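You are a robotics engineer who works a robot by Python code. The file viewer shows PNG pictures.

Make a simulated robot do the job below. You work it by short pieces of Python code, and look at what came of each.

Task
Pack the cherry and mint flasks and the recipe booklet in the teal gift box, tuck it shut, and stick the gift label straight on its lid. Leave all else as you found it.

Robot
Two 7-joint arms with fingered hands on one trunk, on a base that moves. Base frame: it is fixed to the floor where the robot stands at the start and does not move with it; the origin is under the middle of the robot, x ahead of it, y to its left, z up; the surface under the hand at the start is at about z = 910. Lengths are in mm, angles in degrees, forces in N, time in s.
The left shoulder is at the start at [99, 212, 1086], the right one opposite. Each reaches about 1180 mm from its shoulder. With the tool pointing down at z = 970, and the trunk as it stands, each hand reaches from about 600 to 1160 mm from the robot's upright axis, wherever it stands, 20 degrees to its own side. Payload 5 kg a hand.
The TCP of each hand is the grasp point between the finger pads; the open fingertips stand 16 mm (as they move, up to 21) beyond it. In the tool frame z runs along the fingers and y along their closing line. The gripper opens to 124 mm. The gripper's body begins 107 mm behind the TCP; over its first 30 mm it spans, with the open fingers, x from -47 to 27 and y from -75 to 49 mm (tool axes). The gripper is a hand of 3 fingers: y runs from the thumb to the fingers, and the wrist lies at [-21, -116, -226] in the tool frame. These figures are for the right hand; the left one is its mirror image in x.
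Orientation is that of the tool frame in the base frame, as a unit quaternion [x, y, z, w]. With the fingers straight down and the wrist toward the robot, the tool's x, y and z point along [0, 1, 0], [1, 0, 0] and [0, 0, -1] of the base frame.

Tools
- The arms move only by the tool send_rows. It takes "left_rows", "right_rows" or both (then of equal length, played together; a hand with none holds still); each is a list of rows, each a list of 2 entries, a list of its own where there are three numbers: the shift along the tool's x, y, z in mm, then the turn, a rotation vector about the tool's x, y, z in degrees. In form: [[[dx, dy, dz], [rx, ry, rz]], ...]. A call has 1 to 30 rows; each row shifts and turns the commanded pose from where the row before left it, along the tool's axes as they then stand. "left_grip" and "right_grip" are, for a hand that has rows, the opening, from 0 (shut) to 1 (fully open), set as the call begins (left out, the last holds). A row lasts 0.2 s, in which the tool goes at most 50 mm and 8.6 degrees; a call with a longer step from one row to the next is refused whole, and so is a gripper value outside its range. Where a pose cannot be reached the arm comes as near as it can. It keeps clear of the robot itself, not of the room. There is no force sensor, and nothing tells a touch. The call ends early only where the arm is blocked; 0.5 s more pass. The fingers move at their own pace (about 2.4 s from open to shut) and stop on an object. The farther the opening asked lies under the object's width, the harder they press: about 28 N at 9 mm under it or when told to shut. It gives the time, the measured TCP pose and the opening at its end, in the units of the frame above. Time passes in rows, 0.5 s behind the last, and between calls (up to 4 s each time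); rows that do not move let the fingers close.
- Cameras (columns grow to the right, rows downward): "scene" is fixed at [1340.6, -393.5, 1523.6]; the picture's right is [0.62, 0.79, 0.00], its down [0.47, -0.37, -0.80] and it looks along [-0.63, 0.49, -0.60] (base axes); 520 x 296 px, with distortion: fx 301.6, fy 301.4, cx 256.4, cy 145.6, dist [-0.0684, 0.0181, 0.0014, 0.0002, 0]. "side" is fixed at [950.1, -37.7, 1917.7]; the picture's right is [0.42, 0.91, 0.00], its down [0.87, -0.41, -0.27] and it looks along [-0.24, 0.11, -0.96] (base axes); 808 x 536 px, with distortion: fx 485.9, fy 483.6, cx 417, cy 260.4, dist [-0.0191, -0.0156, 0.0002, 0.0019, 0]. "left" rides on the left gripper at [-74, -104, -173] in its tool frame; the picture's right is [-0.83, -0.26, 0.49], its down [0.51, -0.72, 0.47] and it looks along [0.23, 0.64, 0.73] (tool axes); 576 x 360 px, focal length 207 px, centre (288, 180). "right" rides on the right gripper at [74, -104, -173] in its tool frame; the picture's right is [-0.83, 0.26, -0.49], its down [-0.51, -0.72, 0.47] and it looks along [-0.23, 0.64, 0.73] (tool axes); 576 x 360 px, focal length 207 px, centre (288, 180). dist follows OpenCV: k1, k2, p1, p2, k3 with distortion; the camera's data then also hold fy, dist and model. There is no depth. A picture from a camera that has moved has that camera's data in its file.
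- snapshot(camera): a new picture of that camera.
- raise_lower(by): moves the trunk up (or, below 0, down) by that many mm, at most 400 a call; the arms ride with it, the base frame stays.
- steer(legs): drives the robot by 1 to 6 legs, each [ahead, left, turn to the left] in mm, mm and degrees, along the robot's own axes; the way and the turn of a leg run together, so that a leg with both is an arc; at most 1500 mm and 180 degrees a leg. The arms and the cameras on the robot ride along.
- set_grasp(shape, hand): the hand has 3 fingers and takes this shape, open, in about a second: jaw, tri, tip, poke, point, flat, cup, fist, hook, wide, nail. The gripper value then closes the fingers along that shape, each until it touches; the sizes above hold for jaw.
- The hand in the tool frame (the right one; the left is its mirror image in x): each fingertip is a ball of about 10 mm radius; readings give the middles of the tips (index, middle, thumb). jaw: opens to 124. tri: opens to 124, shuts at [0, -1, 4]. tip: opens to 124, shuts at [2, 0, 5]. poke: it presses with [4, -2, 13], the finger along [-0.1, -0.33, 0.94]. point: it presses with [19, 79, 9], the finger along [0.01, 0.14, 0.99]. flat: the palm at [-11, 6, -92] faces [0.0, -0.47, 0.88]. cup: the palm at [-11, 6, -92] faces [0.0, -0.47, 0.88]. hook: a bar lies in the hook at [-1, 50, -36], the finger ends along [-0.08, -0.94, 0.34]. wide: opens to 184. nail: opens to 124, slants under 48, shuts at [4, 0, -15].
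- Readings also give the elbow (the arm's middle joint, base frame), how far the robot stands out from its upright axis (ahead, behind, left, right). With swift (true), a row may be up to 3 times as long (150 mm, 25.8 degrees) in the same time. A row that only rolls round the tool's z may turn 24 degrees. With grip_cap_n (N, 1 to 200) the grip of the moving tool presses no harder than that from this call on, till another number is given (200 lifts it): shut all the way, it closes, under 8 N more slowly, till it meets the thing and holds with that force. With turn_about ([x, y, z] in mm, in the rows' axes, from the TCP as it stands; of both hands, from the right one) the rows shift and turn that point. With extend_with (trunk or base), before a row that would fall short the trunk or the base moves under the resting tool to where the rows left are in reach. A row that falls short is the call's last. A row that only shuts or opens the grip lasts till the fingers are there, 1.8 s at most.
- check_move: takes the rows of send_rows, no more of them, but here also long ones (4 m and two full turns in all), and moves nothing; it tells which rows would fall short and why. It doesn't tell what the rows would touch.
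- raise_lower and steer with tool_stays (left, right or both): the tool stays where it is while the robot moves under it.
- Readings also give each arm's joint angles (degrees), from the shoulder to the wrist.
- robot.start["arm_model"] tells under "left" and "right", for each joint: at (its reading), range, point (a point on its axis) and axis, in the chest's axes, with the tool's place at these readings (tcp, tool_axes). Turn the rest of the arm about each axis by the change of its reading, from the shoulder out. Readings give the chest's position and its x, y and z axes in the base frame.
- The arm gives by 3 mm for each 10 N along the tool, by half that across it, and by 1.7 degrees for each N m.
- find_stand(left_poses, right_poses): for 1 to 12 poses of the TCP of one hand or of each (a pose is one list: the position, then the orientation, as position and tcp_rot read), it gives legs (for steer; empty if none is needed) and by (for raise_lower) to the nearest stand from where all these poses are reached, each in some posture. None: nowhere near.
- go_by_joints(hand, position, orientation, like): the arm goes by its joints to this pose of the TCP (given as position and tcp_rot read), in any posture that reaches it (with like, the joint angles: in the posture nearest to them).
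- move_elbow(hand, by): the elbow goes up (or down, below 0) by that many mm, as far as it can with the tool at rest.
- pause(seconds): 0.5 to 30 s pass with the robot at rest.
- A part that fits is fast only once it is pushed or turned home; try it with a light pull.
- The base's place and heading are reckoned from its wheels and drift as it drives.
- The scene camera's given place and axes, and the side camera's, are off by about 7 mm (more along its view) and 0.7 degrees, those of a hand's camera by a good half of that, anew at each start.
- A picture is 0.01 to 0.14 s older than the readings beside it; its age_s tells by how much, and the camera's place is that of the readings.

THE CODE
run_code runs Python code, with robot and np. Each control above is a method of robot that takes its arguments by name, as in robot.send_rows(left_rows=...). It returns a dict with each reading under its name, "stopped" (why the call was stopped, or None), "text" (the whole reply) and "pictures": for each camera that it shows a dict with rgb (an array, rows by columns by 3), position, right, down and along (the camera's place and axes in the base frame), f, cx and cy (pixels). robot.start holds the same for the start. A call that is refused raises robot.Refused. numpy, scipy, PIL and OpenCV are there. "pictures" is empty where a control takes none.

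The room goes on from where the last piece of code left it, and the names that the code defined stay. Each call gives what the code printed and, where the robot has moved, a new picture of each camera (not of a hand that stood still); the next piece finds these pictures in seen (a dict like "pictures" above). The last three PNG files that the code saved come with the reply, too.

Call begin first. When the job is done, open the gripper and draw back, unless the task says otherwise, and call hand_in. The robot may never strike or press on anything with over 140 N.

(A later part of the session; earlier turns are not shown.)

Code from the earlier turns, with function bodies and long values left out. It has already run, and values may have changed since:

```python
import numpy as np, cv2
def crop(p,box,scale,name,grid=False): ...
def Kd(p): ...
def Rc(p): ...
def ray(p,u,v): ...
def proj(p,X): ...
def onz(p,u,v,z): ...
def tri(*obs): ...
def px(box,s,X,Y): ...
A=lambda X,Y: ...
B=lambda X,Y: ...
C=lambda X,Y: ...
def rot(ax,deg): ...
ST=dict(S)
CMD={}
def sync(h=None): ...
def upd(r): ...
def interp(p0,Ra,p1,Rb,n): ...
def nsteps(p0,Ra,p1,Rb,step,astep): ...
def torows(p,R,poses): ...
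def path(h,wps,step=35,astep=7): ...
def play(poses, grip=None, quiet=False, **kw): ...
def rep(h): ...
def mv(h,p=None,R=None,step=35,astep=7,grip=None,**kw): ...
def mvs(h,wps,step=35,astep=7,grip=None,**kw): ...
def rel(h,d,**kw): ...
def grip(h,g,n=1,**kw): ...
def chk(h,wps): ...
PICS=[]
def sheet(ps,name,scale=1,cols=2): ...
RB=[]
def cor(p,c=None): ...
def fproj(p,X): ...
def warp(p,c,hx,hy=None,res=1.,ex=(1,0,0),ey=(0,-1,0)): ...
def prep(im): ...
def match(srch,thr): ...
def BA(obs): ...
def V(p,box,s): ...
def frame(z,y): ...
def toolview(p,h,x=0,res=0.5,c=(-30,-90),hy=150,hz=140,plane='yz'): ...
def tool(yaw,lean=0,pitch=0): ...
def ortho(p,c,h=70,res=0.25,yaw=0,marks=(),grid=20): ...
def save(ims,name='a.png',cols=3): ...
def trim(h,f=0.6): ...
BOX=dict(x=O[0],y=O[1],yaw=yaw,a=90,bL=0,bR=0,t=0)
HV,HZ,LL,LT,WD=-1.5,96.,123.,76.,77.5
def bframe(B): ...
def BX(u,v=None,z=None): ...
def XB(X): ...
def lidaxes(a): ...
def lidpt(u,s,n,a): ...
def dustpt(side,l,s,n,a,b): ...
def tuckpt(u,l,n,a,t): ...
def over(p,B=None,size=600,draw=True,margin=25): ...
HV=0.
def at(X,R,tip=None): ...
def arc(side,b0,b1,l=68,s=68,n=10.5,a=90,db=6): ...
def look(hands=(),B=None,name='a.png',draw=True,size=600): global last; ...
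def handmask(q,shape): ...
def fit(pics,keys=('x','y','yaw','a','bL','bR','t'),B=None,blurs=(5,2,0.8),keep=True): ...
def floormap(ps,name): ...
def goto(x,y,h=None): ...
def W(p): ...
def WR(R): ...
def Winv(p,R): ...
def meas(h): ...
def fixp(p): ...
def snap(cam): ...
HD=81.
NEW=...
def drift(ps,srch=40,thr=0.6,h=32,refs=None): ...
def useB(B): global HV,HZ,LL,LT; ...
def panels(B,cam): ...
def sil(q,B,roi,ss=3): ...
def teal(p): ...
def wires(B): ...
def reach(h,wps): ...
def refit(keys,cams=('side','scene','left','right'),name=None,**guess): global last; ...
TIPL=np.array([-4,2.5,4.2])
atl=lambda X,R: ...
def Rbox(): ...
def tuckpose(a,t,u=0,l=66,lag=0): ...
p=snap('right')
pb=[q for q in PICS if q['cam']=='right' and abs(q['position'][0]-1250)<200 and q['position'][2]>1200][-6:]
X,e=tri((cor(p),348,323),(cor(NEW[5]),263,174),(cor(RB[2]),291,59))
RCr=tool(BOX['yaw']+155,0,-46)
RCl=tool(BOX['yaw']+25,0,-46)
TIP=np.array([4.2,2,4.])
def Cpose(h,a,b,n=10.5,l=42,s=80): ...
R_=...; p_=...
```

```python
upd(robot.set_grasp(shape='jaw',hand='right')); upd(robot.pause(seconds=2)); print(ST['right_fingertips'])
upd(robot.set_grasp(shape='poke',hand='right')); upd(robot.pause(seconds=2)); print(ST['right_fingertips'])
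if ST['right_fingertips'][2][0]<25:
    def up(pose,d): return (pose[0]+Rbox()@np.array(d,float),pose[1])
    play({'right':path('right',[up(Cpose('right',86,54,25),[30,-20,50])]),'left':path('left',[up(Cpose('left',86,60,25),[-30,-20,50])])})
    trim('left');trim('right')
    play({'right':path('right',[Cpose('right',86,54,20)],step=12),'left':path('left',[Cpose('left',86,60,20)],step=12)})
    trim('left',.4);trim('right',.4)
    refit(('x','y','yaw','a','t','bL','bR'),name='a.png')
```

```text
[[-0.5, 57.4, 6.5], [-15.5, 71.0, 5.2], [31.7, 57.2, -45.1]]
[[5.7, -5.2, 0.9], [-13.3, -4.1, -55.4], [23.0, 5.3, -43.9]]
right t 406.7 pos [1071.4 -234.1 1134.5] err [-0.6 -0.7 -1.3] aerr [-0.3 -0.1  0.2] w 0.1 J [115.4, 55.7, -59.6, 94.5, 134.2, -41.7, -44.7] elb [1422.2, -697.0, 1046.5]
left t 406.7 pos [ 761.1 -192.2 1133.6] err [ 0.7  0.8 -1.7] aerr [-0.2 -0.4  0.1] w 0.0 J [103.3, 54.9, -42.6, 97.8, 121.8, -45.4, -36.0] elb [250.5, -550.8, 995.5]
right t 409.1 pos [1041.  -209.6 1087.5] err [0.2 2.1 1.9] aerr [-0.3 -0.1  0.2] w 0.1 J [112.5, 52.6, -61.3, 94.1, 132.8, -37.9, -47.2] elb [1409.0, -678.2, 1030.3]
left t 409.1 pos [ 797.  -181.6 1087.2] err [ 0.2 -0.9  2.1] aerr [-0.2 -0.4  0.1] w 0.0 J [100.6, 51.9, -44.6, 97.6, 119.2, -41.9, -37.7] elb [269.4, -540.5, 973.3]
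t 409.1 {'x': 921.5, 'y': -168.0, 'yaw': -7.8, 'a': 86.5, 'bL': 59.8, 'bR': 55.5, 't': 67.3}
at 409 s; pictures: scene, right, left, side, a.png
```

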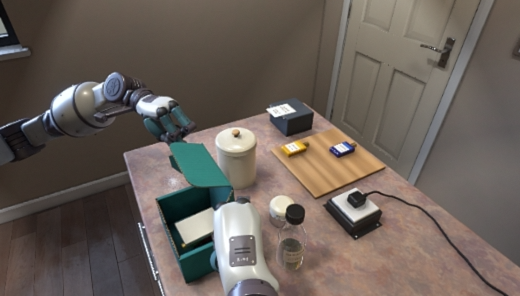

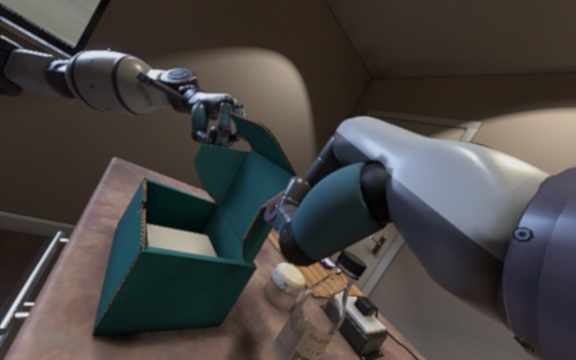

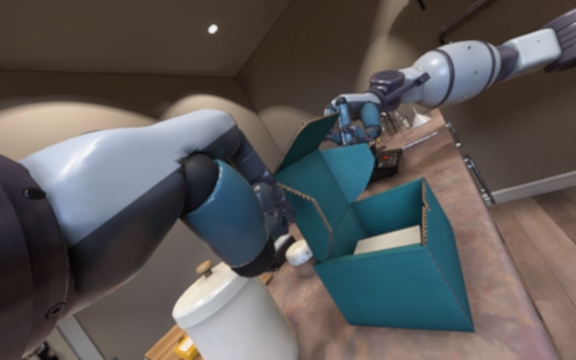

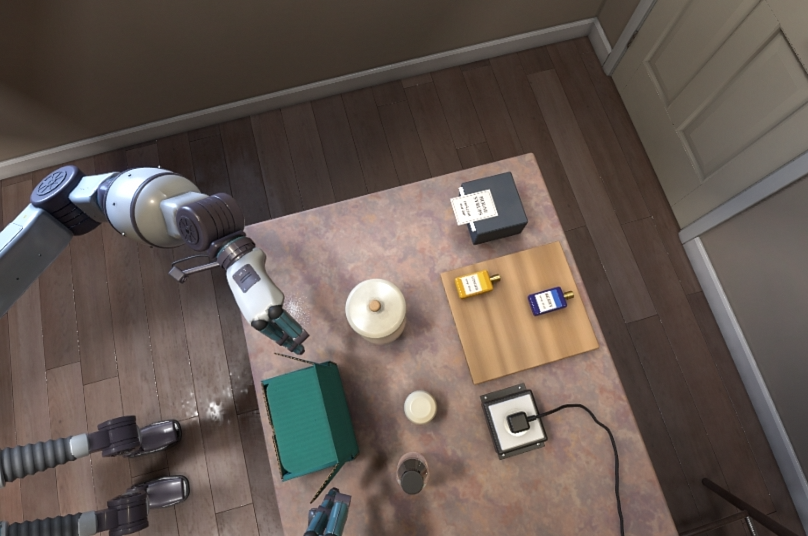

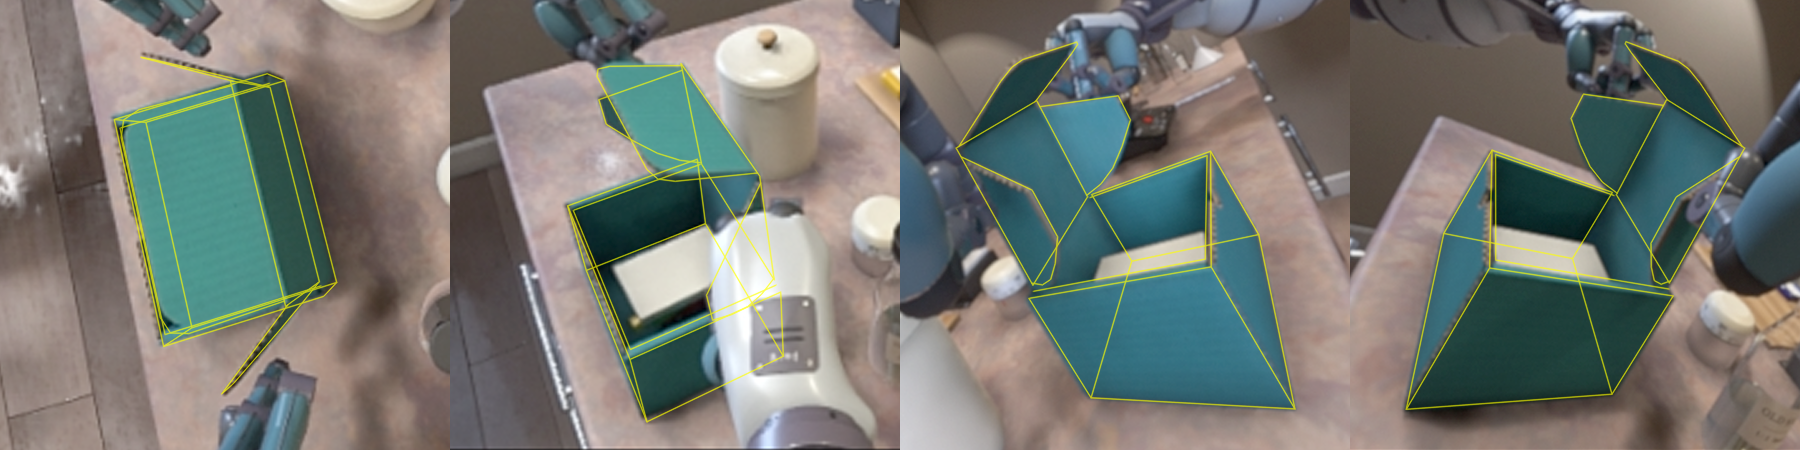

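```python
print(ST['right_fingertips'],ST['left_fingertips'])
TIP=np.array(ST['right_fingertips'][0]); TIPL=np.array(ST['left_fingertips'][0])
BOX.update(x=921.6,y=-168.0,yaw=-8.1)
play({'right':[Cpose('right',86,55,11)]+[Cpose('right',86-3*i/8,55+(95-55)*i/8) for i in range(1,9)],'left':[Cpose('left',86,59,11)]+[Cpose('left',86-3*i/8,59+(95-59)*i/8) for i in range(1,9)]})
print(ST['right_fingertips'],ST['left_fingertips'])
refit(('x','y','yaw','a','t','bL','bR'),name='a.png',bL=93,bR=93,a=82)
```

```text
[[5.7, -5.2, 0.9], [-13.3, -4.1, -55.4], [22.3, 3.9, -44.5]] [[-4.3, 0.6, 3.8], [13.1, -4.0, -55.5], [-7.9, -3.6, -50.4]]
right t 411.4 pos [ 999.8 -226.1 1084.7] err [ 1.4 -1.   0.1] aerr [-0.3 -0.2  0.2] w 0.1 J [114.2, 52.5, -64.5, 99.0, 129.3, -32.8, -42.2] elb [1403.2, -676.0, 1037.1]
left t 411.4 pos [ 827.4 -205.7 1082.2] err [ 0.8 -1.2 -0.2] aerr [-0.1 -0.4 -0. ] w 0.0 J [101.4, 52.2, -47.3, 102.2, 115.6, -37.8, -32.8] elb [268.8, -541.6, 977.7]
[[3.0, 9.9, 5.4], [-13.3, -4.1, -55.4], [8.6, -4.0, -48.6]] [[-4.2, 0.8, 3.4], [13.1, -4.0, -55.5], [-7.9, -3.6, -50.4]]
t 411.4 {'x': 921.3, 'y': -169.7, 'yaw': -6.7, 'a': 87.4, 'bL': 101.3, 'bR': 113.1, 't': 66.7}
at 412 s; pictures: scene, right, left, side, a.png
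```

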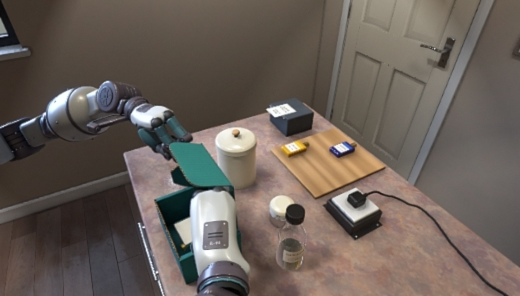

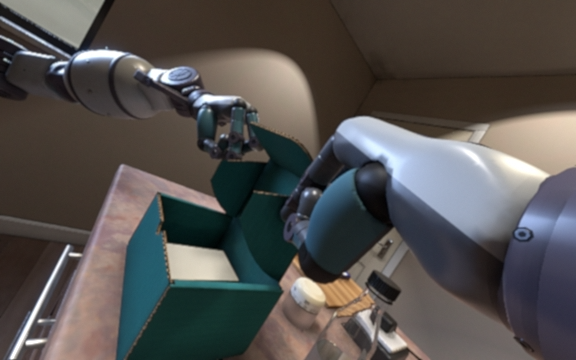

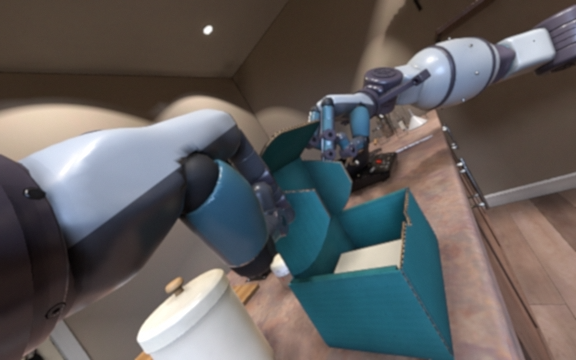

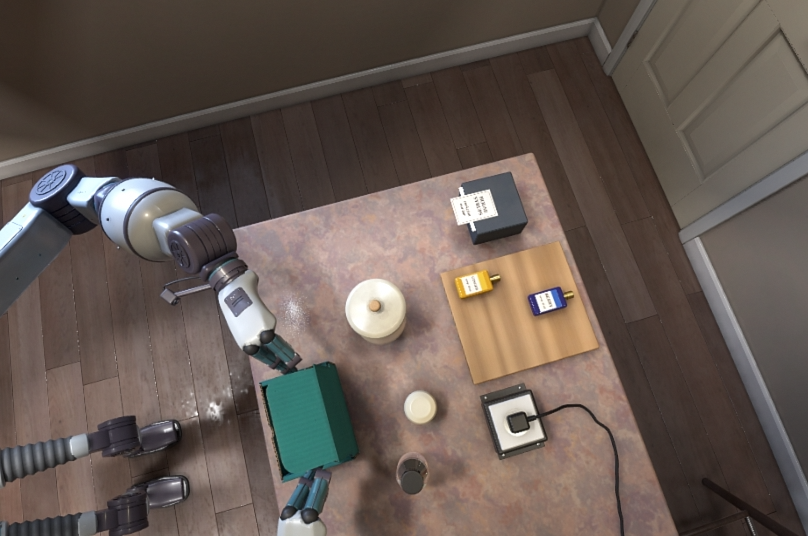

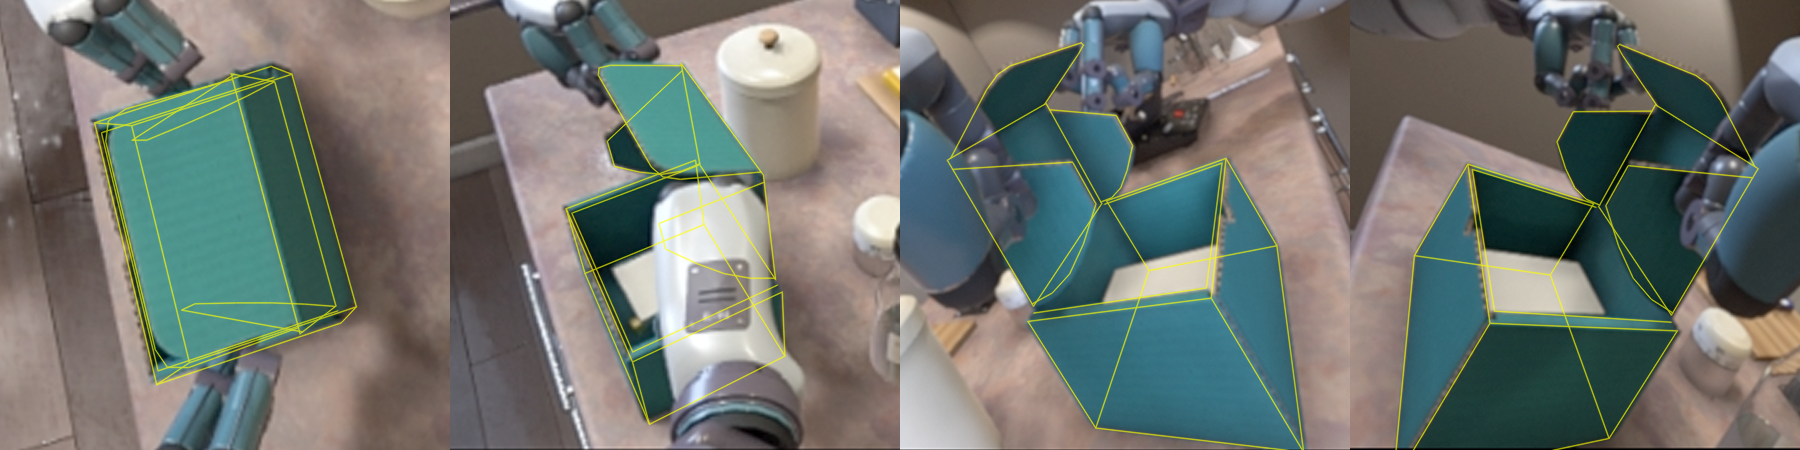

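```python
def tipb(h):
    p,R=CMD[h]; return XB(p+R@np.array(ST[h+'_fingertips'][0]))
BOX.update(x=921.5,y=-168.5,yaw=-7.6)
print(tipb('left'),tipb('right'))
play({'right':path('right',[(CMD['right'][0]+Rbox()@[9,0,0],None)],step=4),'left':path('left',[(CMD['left'][0]+Rbox()@[-1,0,0],None)])},quiet=True)
refit(('x','y','yaw','a','bL','bR'),bL=98,bR=98)
def swing(h,da,n,tip=None):
    p,R=CMD[h]; q=tipb(h) if tip is None else tip; c=np.array([q[0],HV,HZ]); out=[]
    for i in range(1,n+1):
        q2=c+rot('x',da*i/n)@(q-c); out.append((p+Rbox()@(q2-q),R))
    return out
print(tipb('left'),tipb('right'), rot('x',10)@np.array([0,0,1.]))
play({h:swing(h,20,6) for h in('left','right')})
refit(('x','y','yaw','a','bL','bR'),name='a.png',a=BOX['a']-18)
print(tipb('left'),tipb('right'))
```

```text
[-84.9 -50.9 170.6] [ 72.7 -44.  177.9]
t 412.6 {'x': 920.4, 'y': -169.5, 'yaw': -6.7, 'a': 87.5, 'bL': 98.8, 'bR': 89.2, 't': 66.7}
[-85.7 -48.4 170.6] [ 89.3 -49.4 172.5] [ 0.  -0.2  1. ]
left t 414.2 pos [ 822.6 -226.9 1062. ] err [-0.3  0.   0.7] aerr [-0.2 -0.4  0.1] w 0.0 J [98.5, 54.7, -47.3, 106.1, 115.6, -35.2, -32.9] elb [252.5, -555.6, 969.8]
right t 414.2 pos [1004.6 -251.4 1064.4] err [ 0.1 -2.   1.4] aerr [-0.4 -0.4  0.1] w 0.1 J [111.4, 55.6, -64.1, 103.2, 130.0, -31.0, -43.5] elb [1418.0, -698.9, 1026.8]
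t 414.2 {'x': 921.0, 'y': -169.6, 'yaw': -6.8, 'a': 86.9, 'bL': 97.0, 'bR': 87.2, 't': 66.7}
[-86.2 -71.2 149.6] [ 87.6 -72.6 149.9]
at 414 s; pictures: scene, right, left, side, a.png
```

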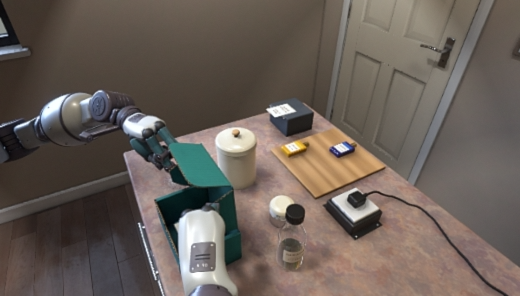

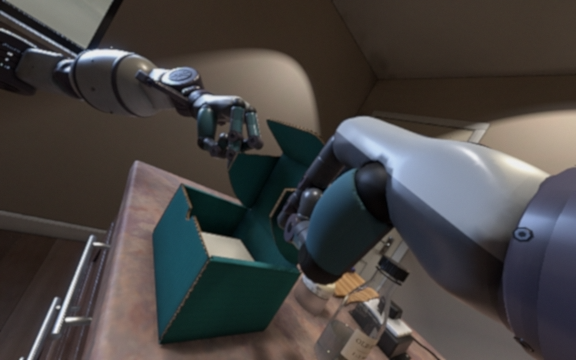

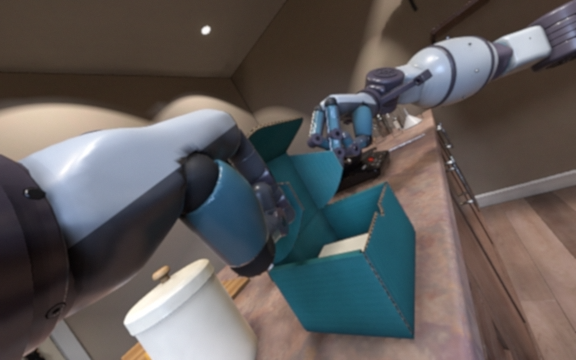

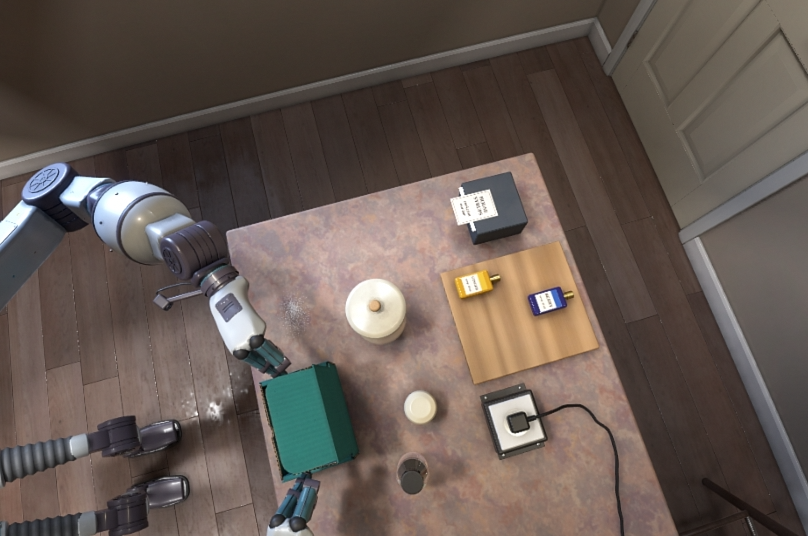

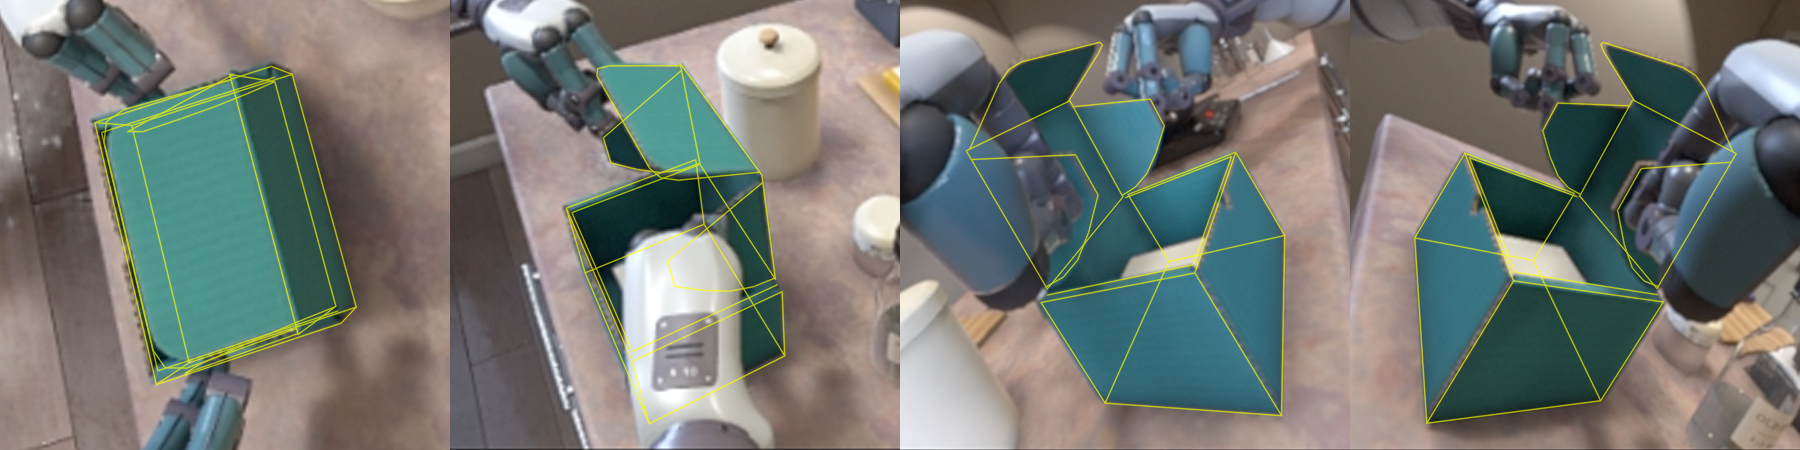

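```python
play({'right':path('right',[(CMD['right'][0]+Rbox()@[50,0,0],None)],step=10),'left':path('left',[(CMD['left'][0]+Rbox()@[-50,0,0],None)],step=10)},quiet=True)
rel('left',Rbox()@[-70,-10,30],quiet=True)
upd(robot.set_grasp(shape='jaw',hand='left')); upd(robot.pause(seconds=2.5)); print(ST['left_fingertips'])
refit(('x','y','yaw','a','t','bL','bR'),name='a.png',bL=65,bR=70)
```

```text
[[-7.9, 70.2, 4.0], [16.0, 72.3, 4.9], [-0.8, -71.5, 1.9]]
t 420.3 {'x': 920.8, 'y': -169.0, 'yaw': -7.1, 'a': 86.6, 'bL': 67.4, 'bR': 72.6, 't': 65.6}
at 420 s; pictures: scene, right, left, side, a.png
```

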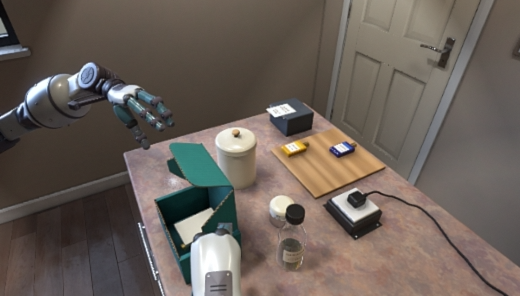

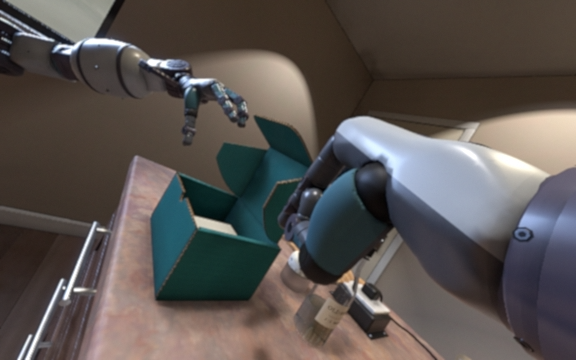

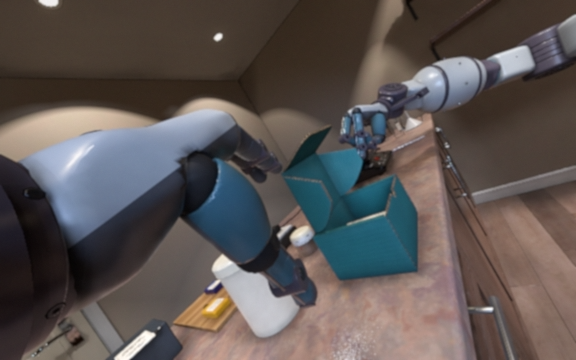

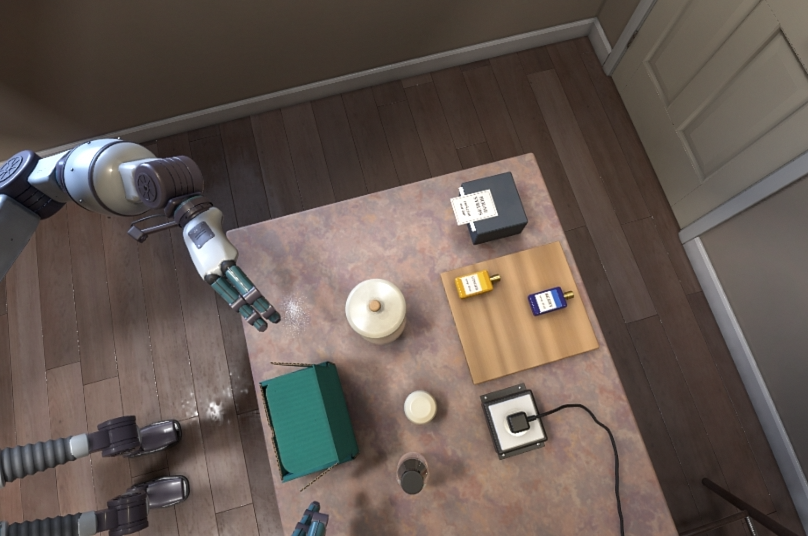

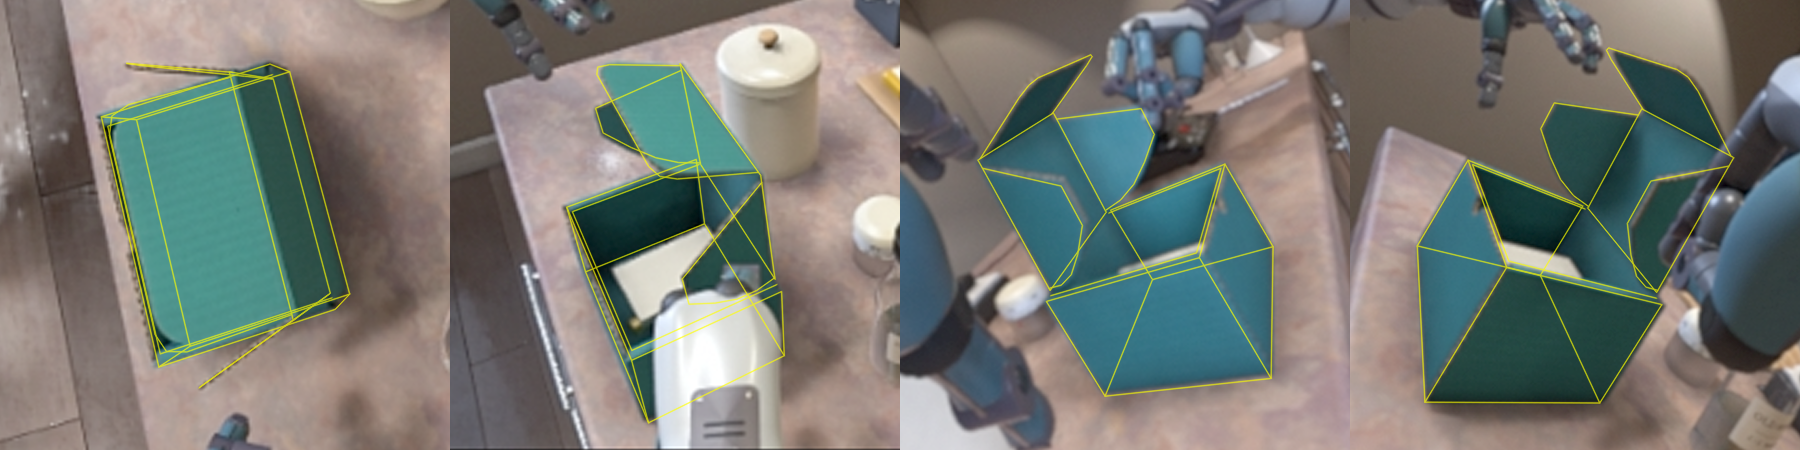

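```python
def fork(a,off=0.,lift=0.,uo=-3):
    T=dustpt(-1,45,70,11.5,a,95)+[uo,0,0]; Fp=tuckpt(-50+uo,24,11,a,68)
    y=(Fp-T); d=np.linalg.norm(y); y/=d
    R=frame(np.array([1.,0,0])-y*y[0],y); R=R@rot('y',-15 if (R@rot('y',-15))[1,2]>(R@rot('y',15))[1,2] else 15)
    mid=(T+Fp)/2+[-off,0,0]+lift*lidaxes(a-68)[1]
    Rw=Rbox()@R
    return (BX(mid)-Rw@np.array([1.5,0,4.5]),Rw),d
for a in (87,70,55,42):
    (p_,R_),d=fork(a); print(a,round(d,1),XB(p_),'wrist',XB(p_+R_@[21,-116,-226]),'cam',XB(p_+R_@[-74,-104,-173]),'thumbMCP',XB(p_+R_@[0,-50,-65]),'T',XB(p_+R_@[0,-d/2,4]))
print(reach('left',[fork(87,50,8)[0]]+[fork(a)[0] for a in (87,70,55,42)]))
```

```text
87 85.3 [-74.1 -39.5 202.9] wrist [-325.8  -80.1  201.4] cam [-251.7 -160.6  206.1] thumbMCP [-151.9  -61.6  189.2] T [-88.1 -50.9 164. ]
70 85.3 [-74.1 -69.  186.7] wrist [-325.8 -107.4  173.3] cam [-251.7 -185.8  154.3] thumbMCP [-151.9  -86.1  167.1] T [-88.1 -68.6 146.2]
55 85.3 [-74.1 -90.1 165.7] wrist [-325.8 -123.8  142.9] cam [-251.7 -194.5  104.3] thumbMCP [-151.9 -101.6  142.4] T [-88.1 -79.2 126.7]
42 85.3 [ -74.1 -103.5  143.6] wrist [-325.8 -131.2  113.9] cam [-251.7 -191.4   60.3] thumbMCP [-151.9 -109.4  118.3] T [-88.1 -84.1 108.1]
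True
at 420 s; pictures: scene, side
```

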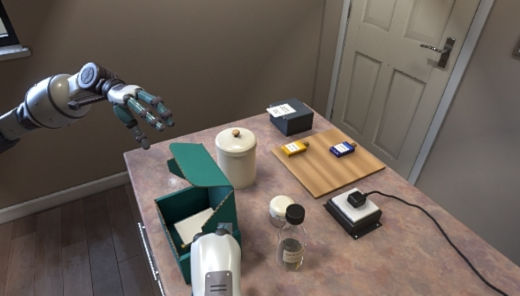

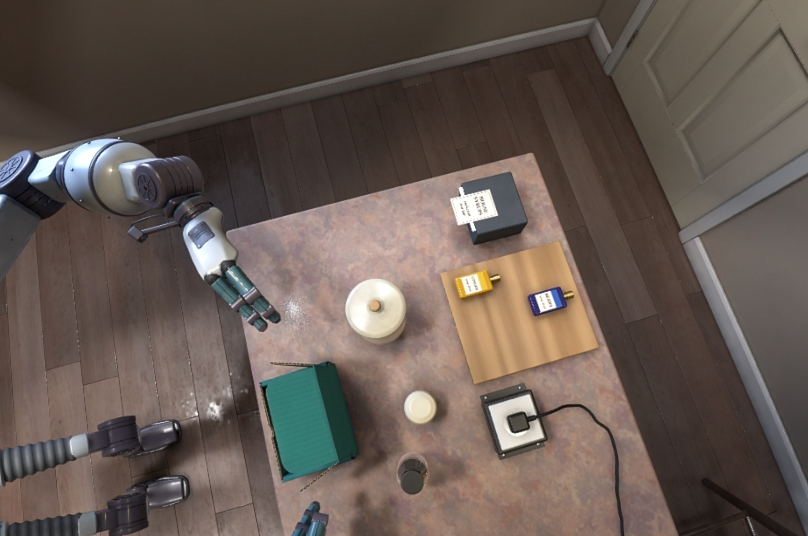

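```python
BOX.update(x=921.0,y=-169.0,yaw=-7.3)
TIP=np.array(ST['right_fingertips'][0]); print(TIP)
def guide(a,off=0.): return at(BX(dustpt(1,46,74,12.5,a,95)+[-3+off,0,0]),RCr,TIP)
play({'left':path('left',[fork(86.6,70,10)[0]],step=20),'right':path('right',[guide(86.6,45)],step=20)},grip={'left':0.525})
upd(robot.move_elbow(hand='left',by=70)); rep('left')
grip('left',0.525,n=3,quiet=True); print(ST['left_fingertips'],ST['right_fingertips']); trim('left');trim('right')
play({'left':[fork(86.6,o,8)[0] for o in (58,46,36,28,21,14,9,4,0)],'right':[guide(86.6,o) for o in (40,34,28,23,18,13,8,4,0)]})
refit(('x','y','yaw','a','t','bL','bR'),name='a.png',bL=93,bR=93)
```

```text
[4.4 1.  2.9]
left t 421.8 pos [ 772.4 -187.8 1123.6] err [-0.9 -0.4  1.5] aerr [ 0.4 -0.3 -0.2] w 64.9 J [91.8, 47.1, -32.3, 91.0, 140.2, -47.6, -48.7] elb [295.3, -542.6, 920.9]
right t 421.8 pos [1045.6 -233.5 1081.9] err [-0.6  0.4  3.5] aerr [-0.2 -0.2  0. ] w 0.1 J [110.9, 55.4, -60.6, 97.7, 133.2, -36.8, -47.2] elb [1420.4, -698.6, 1023.8]
left t 423.1 pos [ 771.8 -188.4 1123. ] err [-1.6 -1.   0.9] aerr [ 0.4 -0.2 -0.2] w 64.9 J [103.8, 55.3, -53.5, 91.0, 161.8, -41.8, -63.5] elb [254.3, -550.6, 993.9]
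[[-8.3, 42.4, 5.0], [15.6, 41.8, 6.0], [-0.3, -43.1, 3.1]] [[4.4, 1.0, 2.9], [-13.3, -4.1, -55.4], [8.3, -4.8, -50.1]]
left t 426.1 pos [ 843.3 -196.5 1120.7] err [0.6 0.4 0.5] aerr [ 0.4 -0.2 -0.2] w 65.0 J [96.7, 45.8, -41.8, 93.7, 141.7, -39.1, -49.7] elb [306.9, -521.6, 936.0]
right t 426.1 pos [1001.7 -229.5 1076.4] err [ 0.2 -1.3 -2. ] aerr [-0.2 -0.2  0. ] w 0.1 J [113.1, 53.1, -64.2, 99.7, 129.6, -32.4, -43.0] elb [1409.9, -677.5, 1032.3]
t 426.1 {'x': 920.9, 'y': -169.1, 'yaw': -7.2, 'a': 87.6, 'bL': 93.5, 'bR': 98.2, 't': 66.2}
at 426 s; pictures: scene, right, left, side, a.png
```

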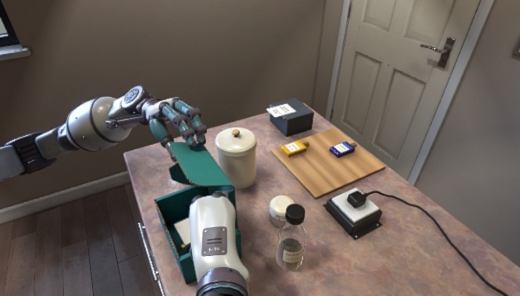

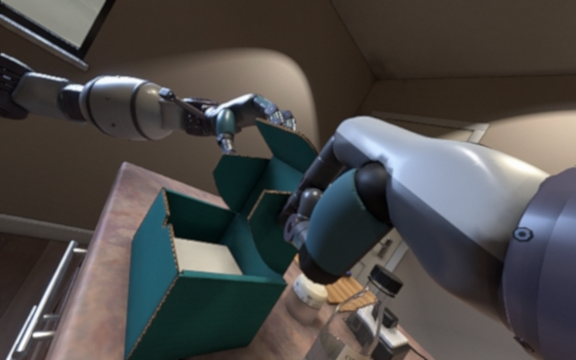

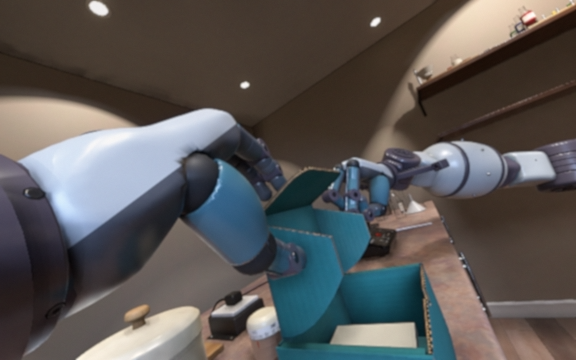

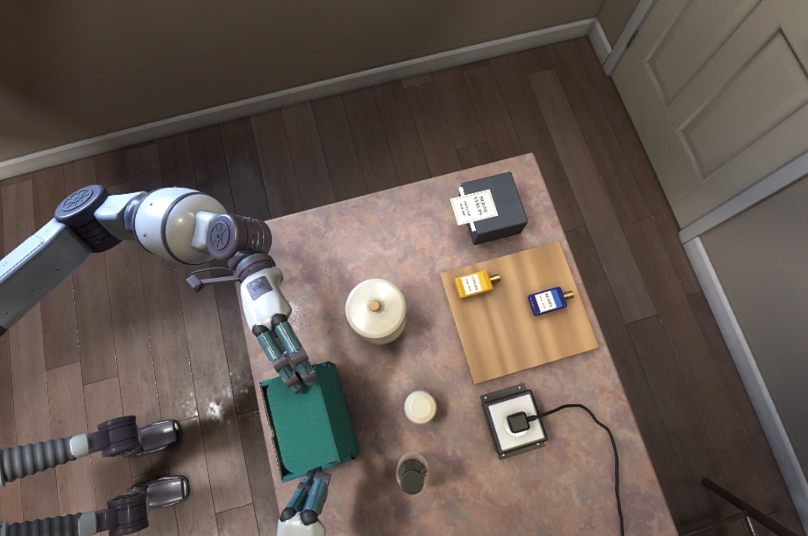

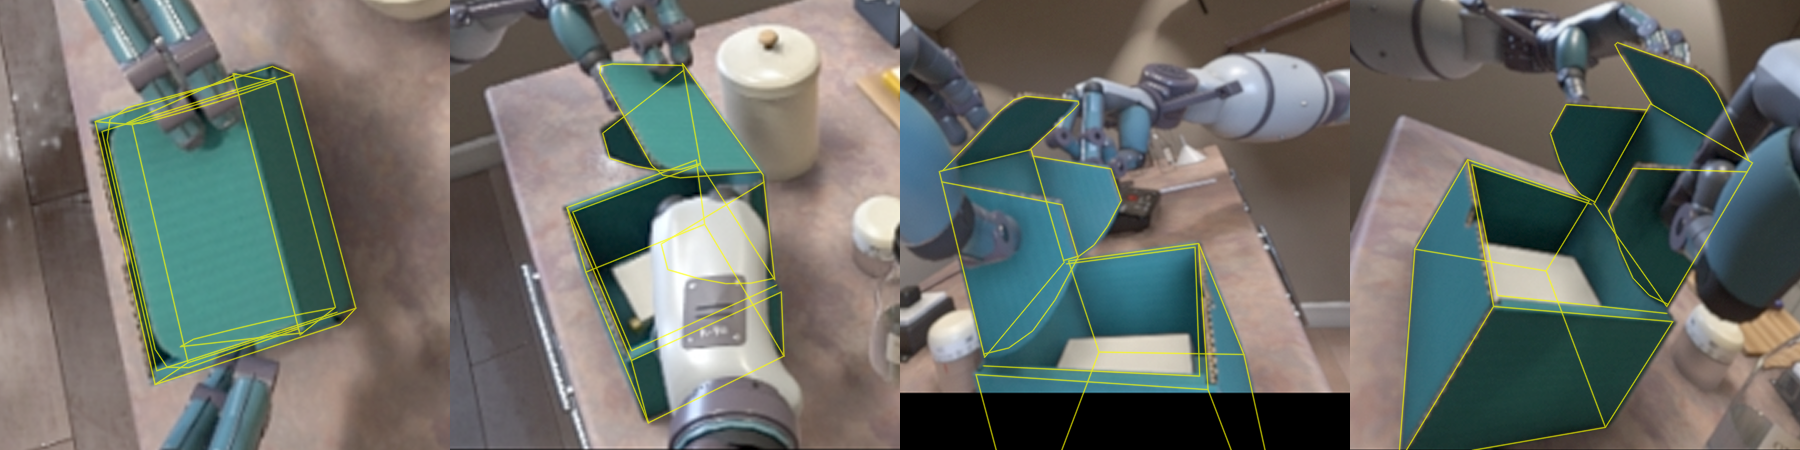

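```python
BOX.update(x=921.0,y=-169.0,yaw=-7.3)
aa=[86,83,80,77,74,71,68,65,62]
play({'left':[fork(a,-0.5,8 if a==86 and False else 0)[0] for a in aa],'right':[guide(a,1) for a in aa]})
refit(('x','y','yaw','a','t','bL','bR'),name='a.png',a=63,t=70)
```

```text
left t 428.4 pos [ 837.3 -238.8 1087.4] err [-0.4  1.1  1.2] aerr [ 0.  -0.4  0.1] w 65.3 J [83.2, 43.0, -29.4, 100.7, 141.3, -42.4, -75.9] elb [316.6, -554.6, 861.3]
right t 428.4 pos [ 999.3 -253.9 1049.7] err [ 0.  -0.8 -0.9] aerr [-0.2 -0.2  0. ] w 0.1 J [110.6, 55.8, -64.8, 104.2, 129.9, -29.6, -44.2] elb [1421.1, -699.3, 1018.4]
t 428.4 {'x': 919.6, 'y': -170.9, 'yaw': -6.9, 'a': 65.2, 'bL': 97.0, 'bR': 93.6, 't': 76.3}
at 428 s; pictures: scene, right, left, side, a.png
```

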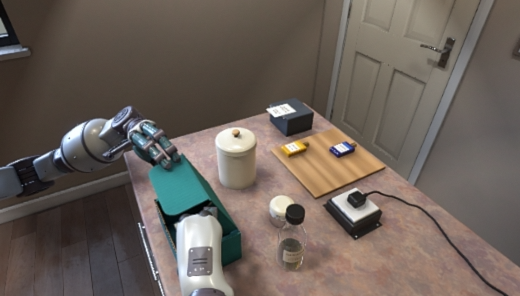

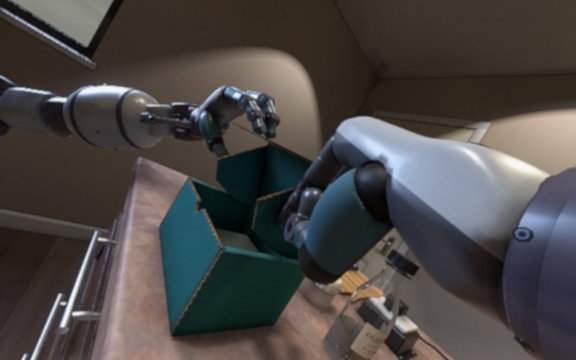

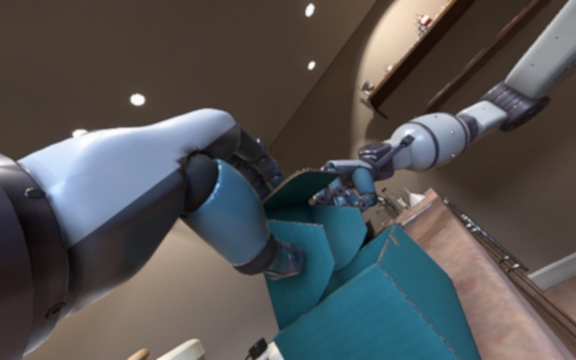

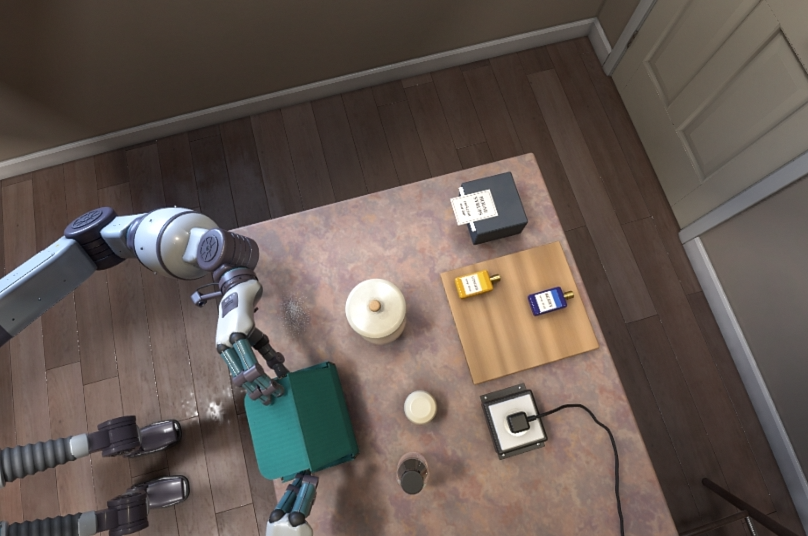

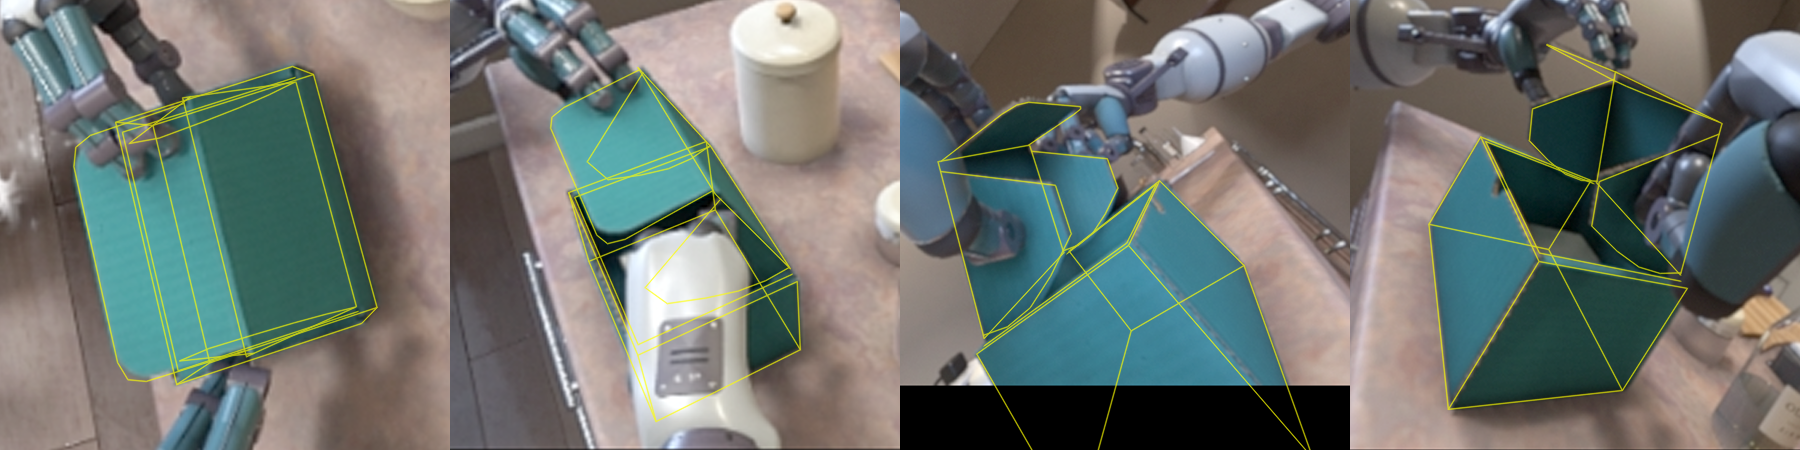

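```python
BOX.update(x=921.0,y=-169.0,yaw=-7.3)
def fork2(a):
    (p,R),d=fork(a,-0.5); Fw=p+R@np.array([1.5,d/2,4.5])
    R2=fork(62+(a-62)*0.45)[0][1]
    return Fw-R2@np.array([1.5,d/2,4.5]),R2
aa=[59,56,53,50,47,44]
play({'left':[fork2(a) for a in aa],'right':[guide(max(a,46),1) for a in aa]})
refit(('x','y','yaw','a','t'),name='a.png',a=48,t=78,bL=92,bR=92)
```

```text
left t 430.1 pos [ 835.1 -266.5 1054.5] err [ 0.9  0.3 -0.9] aerr [-0.1 -0.5  0.3] w 64.8 J [76.1, 42.0, -24.9, 104.4, 141.3, -44.4, -85.8] elb [315.6, -583.6, 828.6]
right t 430.1 pos [ 998.8 -262.9 1027.7] err [ 0.6 -0.9 -0.2] aerr [-0.2 -0.2  0. ] w 0.1 J [107.7, 56.7, -64.0, 105.9, 129.7, -28.4, -45.6] elb [1424.5, -709.2, 1008.8]
t 430.1 {'x': 920.2, 'y': -169.4, 'yaw': -6.8, 'a': 48.2, 'bL': 92, 'bR': 92, 't': 75.9}
at 430 s; pictures: scene, right, left, side, a.png
```

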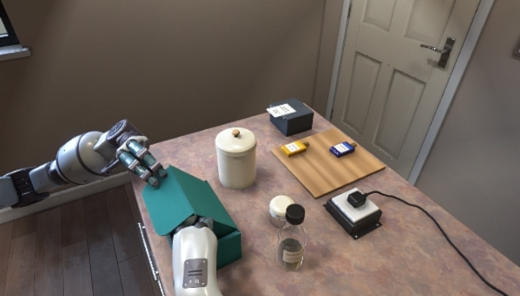

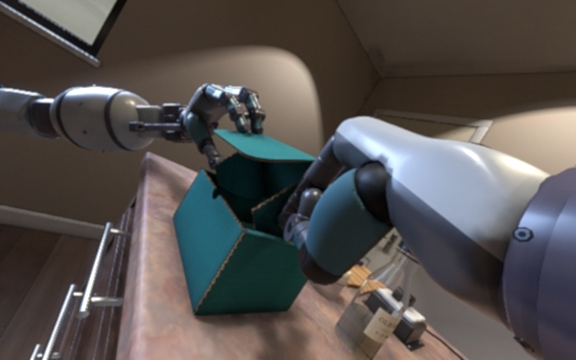

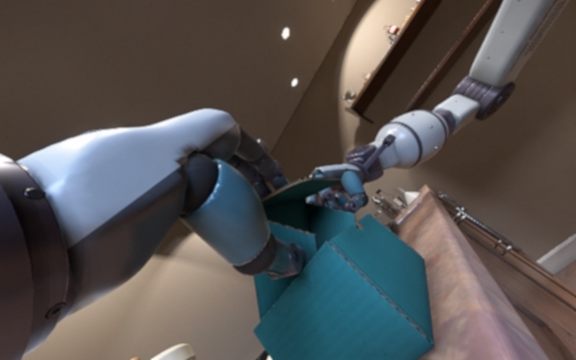

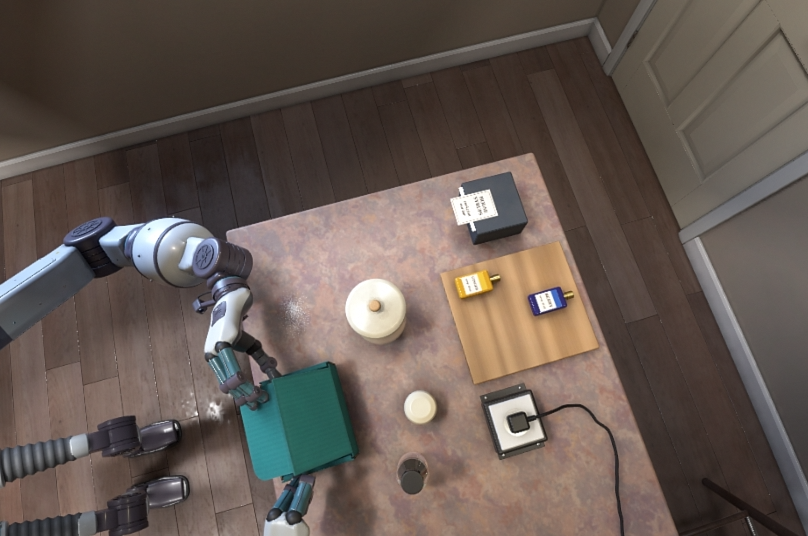

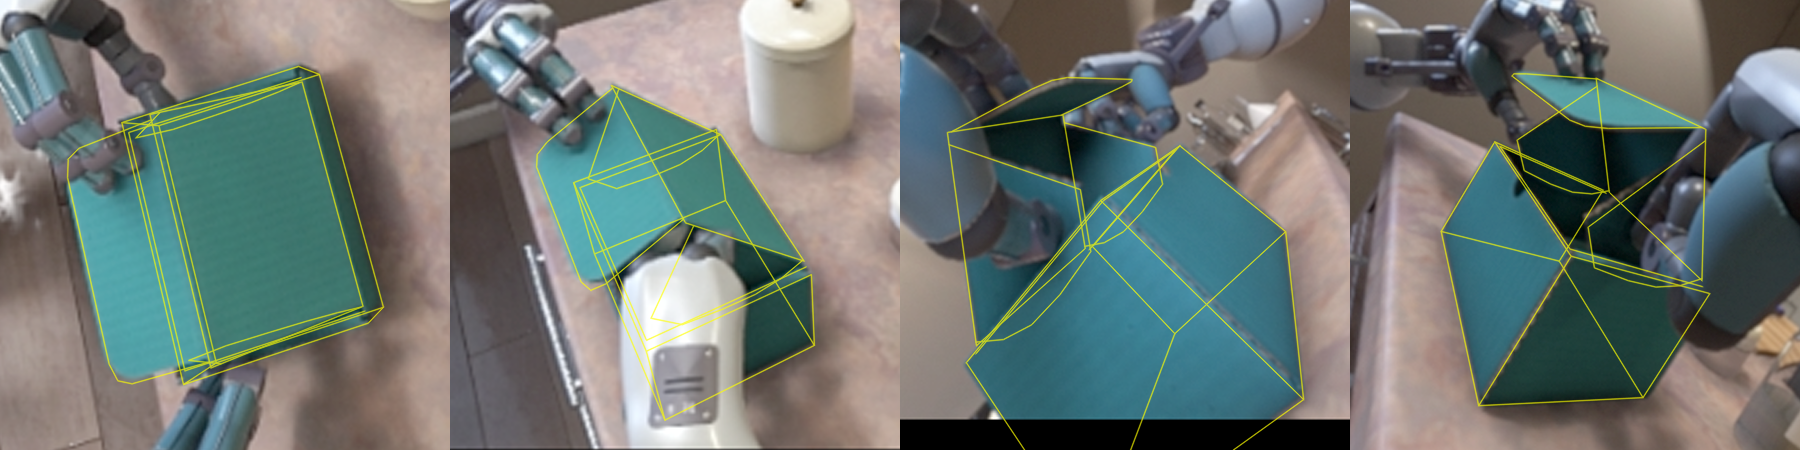

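```python
BOX.update(x=920.7,y=-169.2,yaw=-7.2)
Rv=tool(BOX['yaw']+140,0,-20)
onlid=lambda a,n=11,u=35,s=98:at(BX(lidpt(u,s,n,a)),Rv,TIP)
mvs('right',[(CMD['right'][0]+Rbox()@[35,0,5],None)],step=12,quiet=True)
mvs('right',[(CMD['right'][0]+Rbox()@[0,10,110],None),(onlid(48,25)[0]+[0,0,35],Rv),onlid(48,22)],step=20); trim('right')
mvs('right',[onlid(48),onlid(46),onlid(44)],step=5)
refit(('a','t'),a=45,t=72)
mvs('left',[(CMD['left'][0]+Rbox()@[-12,-4,12],None),(CMD['left'][0]+Rbox()@[-80,-10,60],None)],step=12)
refit(('x','y','yaw','a','t'),name='a.png',bL=89,bR=89)
```

```text
right t 434.3 pos [ 953.  -220.3 1094.2] err [-0.8  0.5 -1.7] aerr [-0.3 -0.1 -0.2] w 0.1 J [139.6, 45.3, -87.1, 100.2, 97.3, -44.1, 5.6] elb [1365.5, -630.0, 1179.3]
right t 435.8 pos [ 954.2 -237.1 1084.4] err [ 2.1 -2.7  0. ] aerr [-0.3 -0.1 -0.2] w 0.1 J [139.2, 46.6, -87.3, 103.1, 95.5, -43.5, 7.7] elb [1372.2, -636.0, 1175.1]
t 435.8 {'x': 920.7, 'y': -169.2, 'yaw': -7.2, 'a': 44.7, 'bL': 92, 'bR': 92, 't': 68.9}
left t 438.1 pos [ 753.9 -267.6 1114.8] err [ 0.3 -1.  -0.6] aerr [-0.  -0.4 -0. ] w 65.4 J [75.8, 46.0, -16.3, 103.5, 142.9, -50.8, -79.8] elb [285.3, -593.4, 853.5]
t 438.1 {'x': 922.5, 'y': -171.8, 'yaw': -6.7, 'a': 45.2, 'bL': 89, 'bR': 89, 't': 67.4}
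at 438 s; pictures: scene, right, left, side, a.png
```

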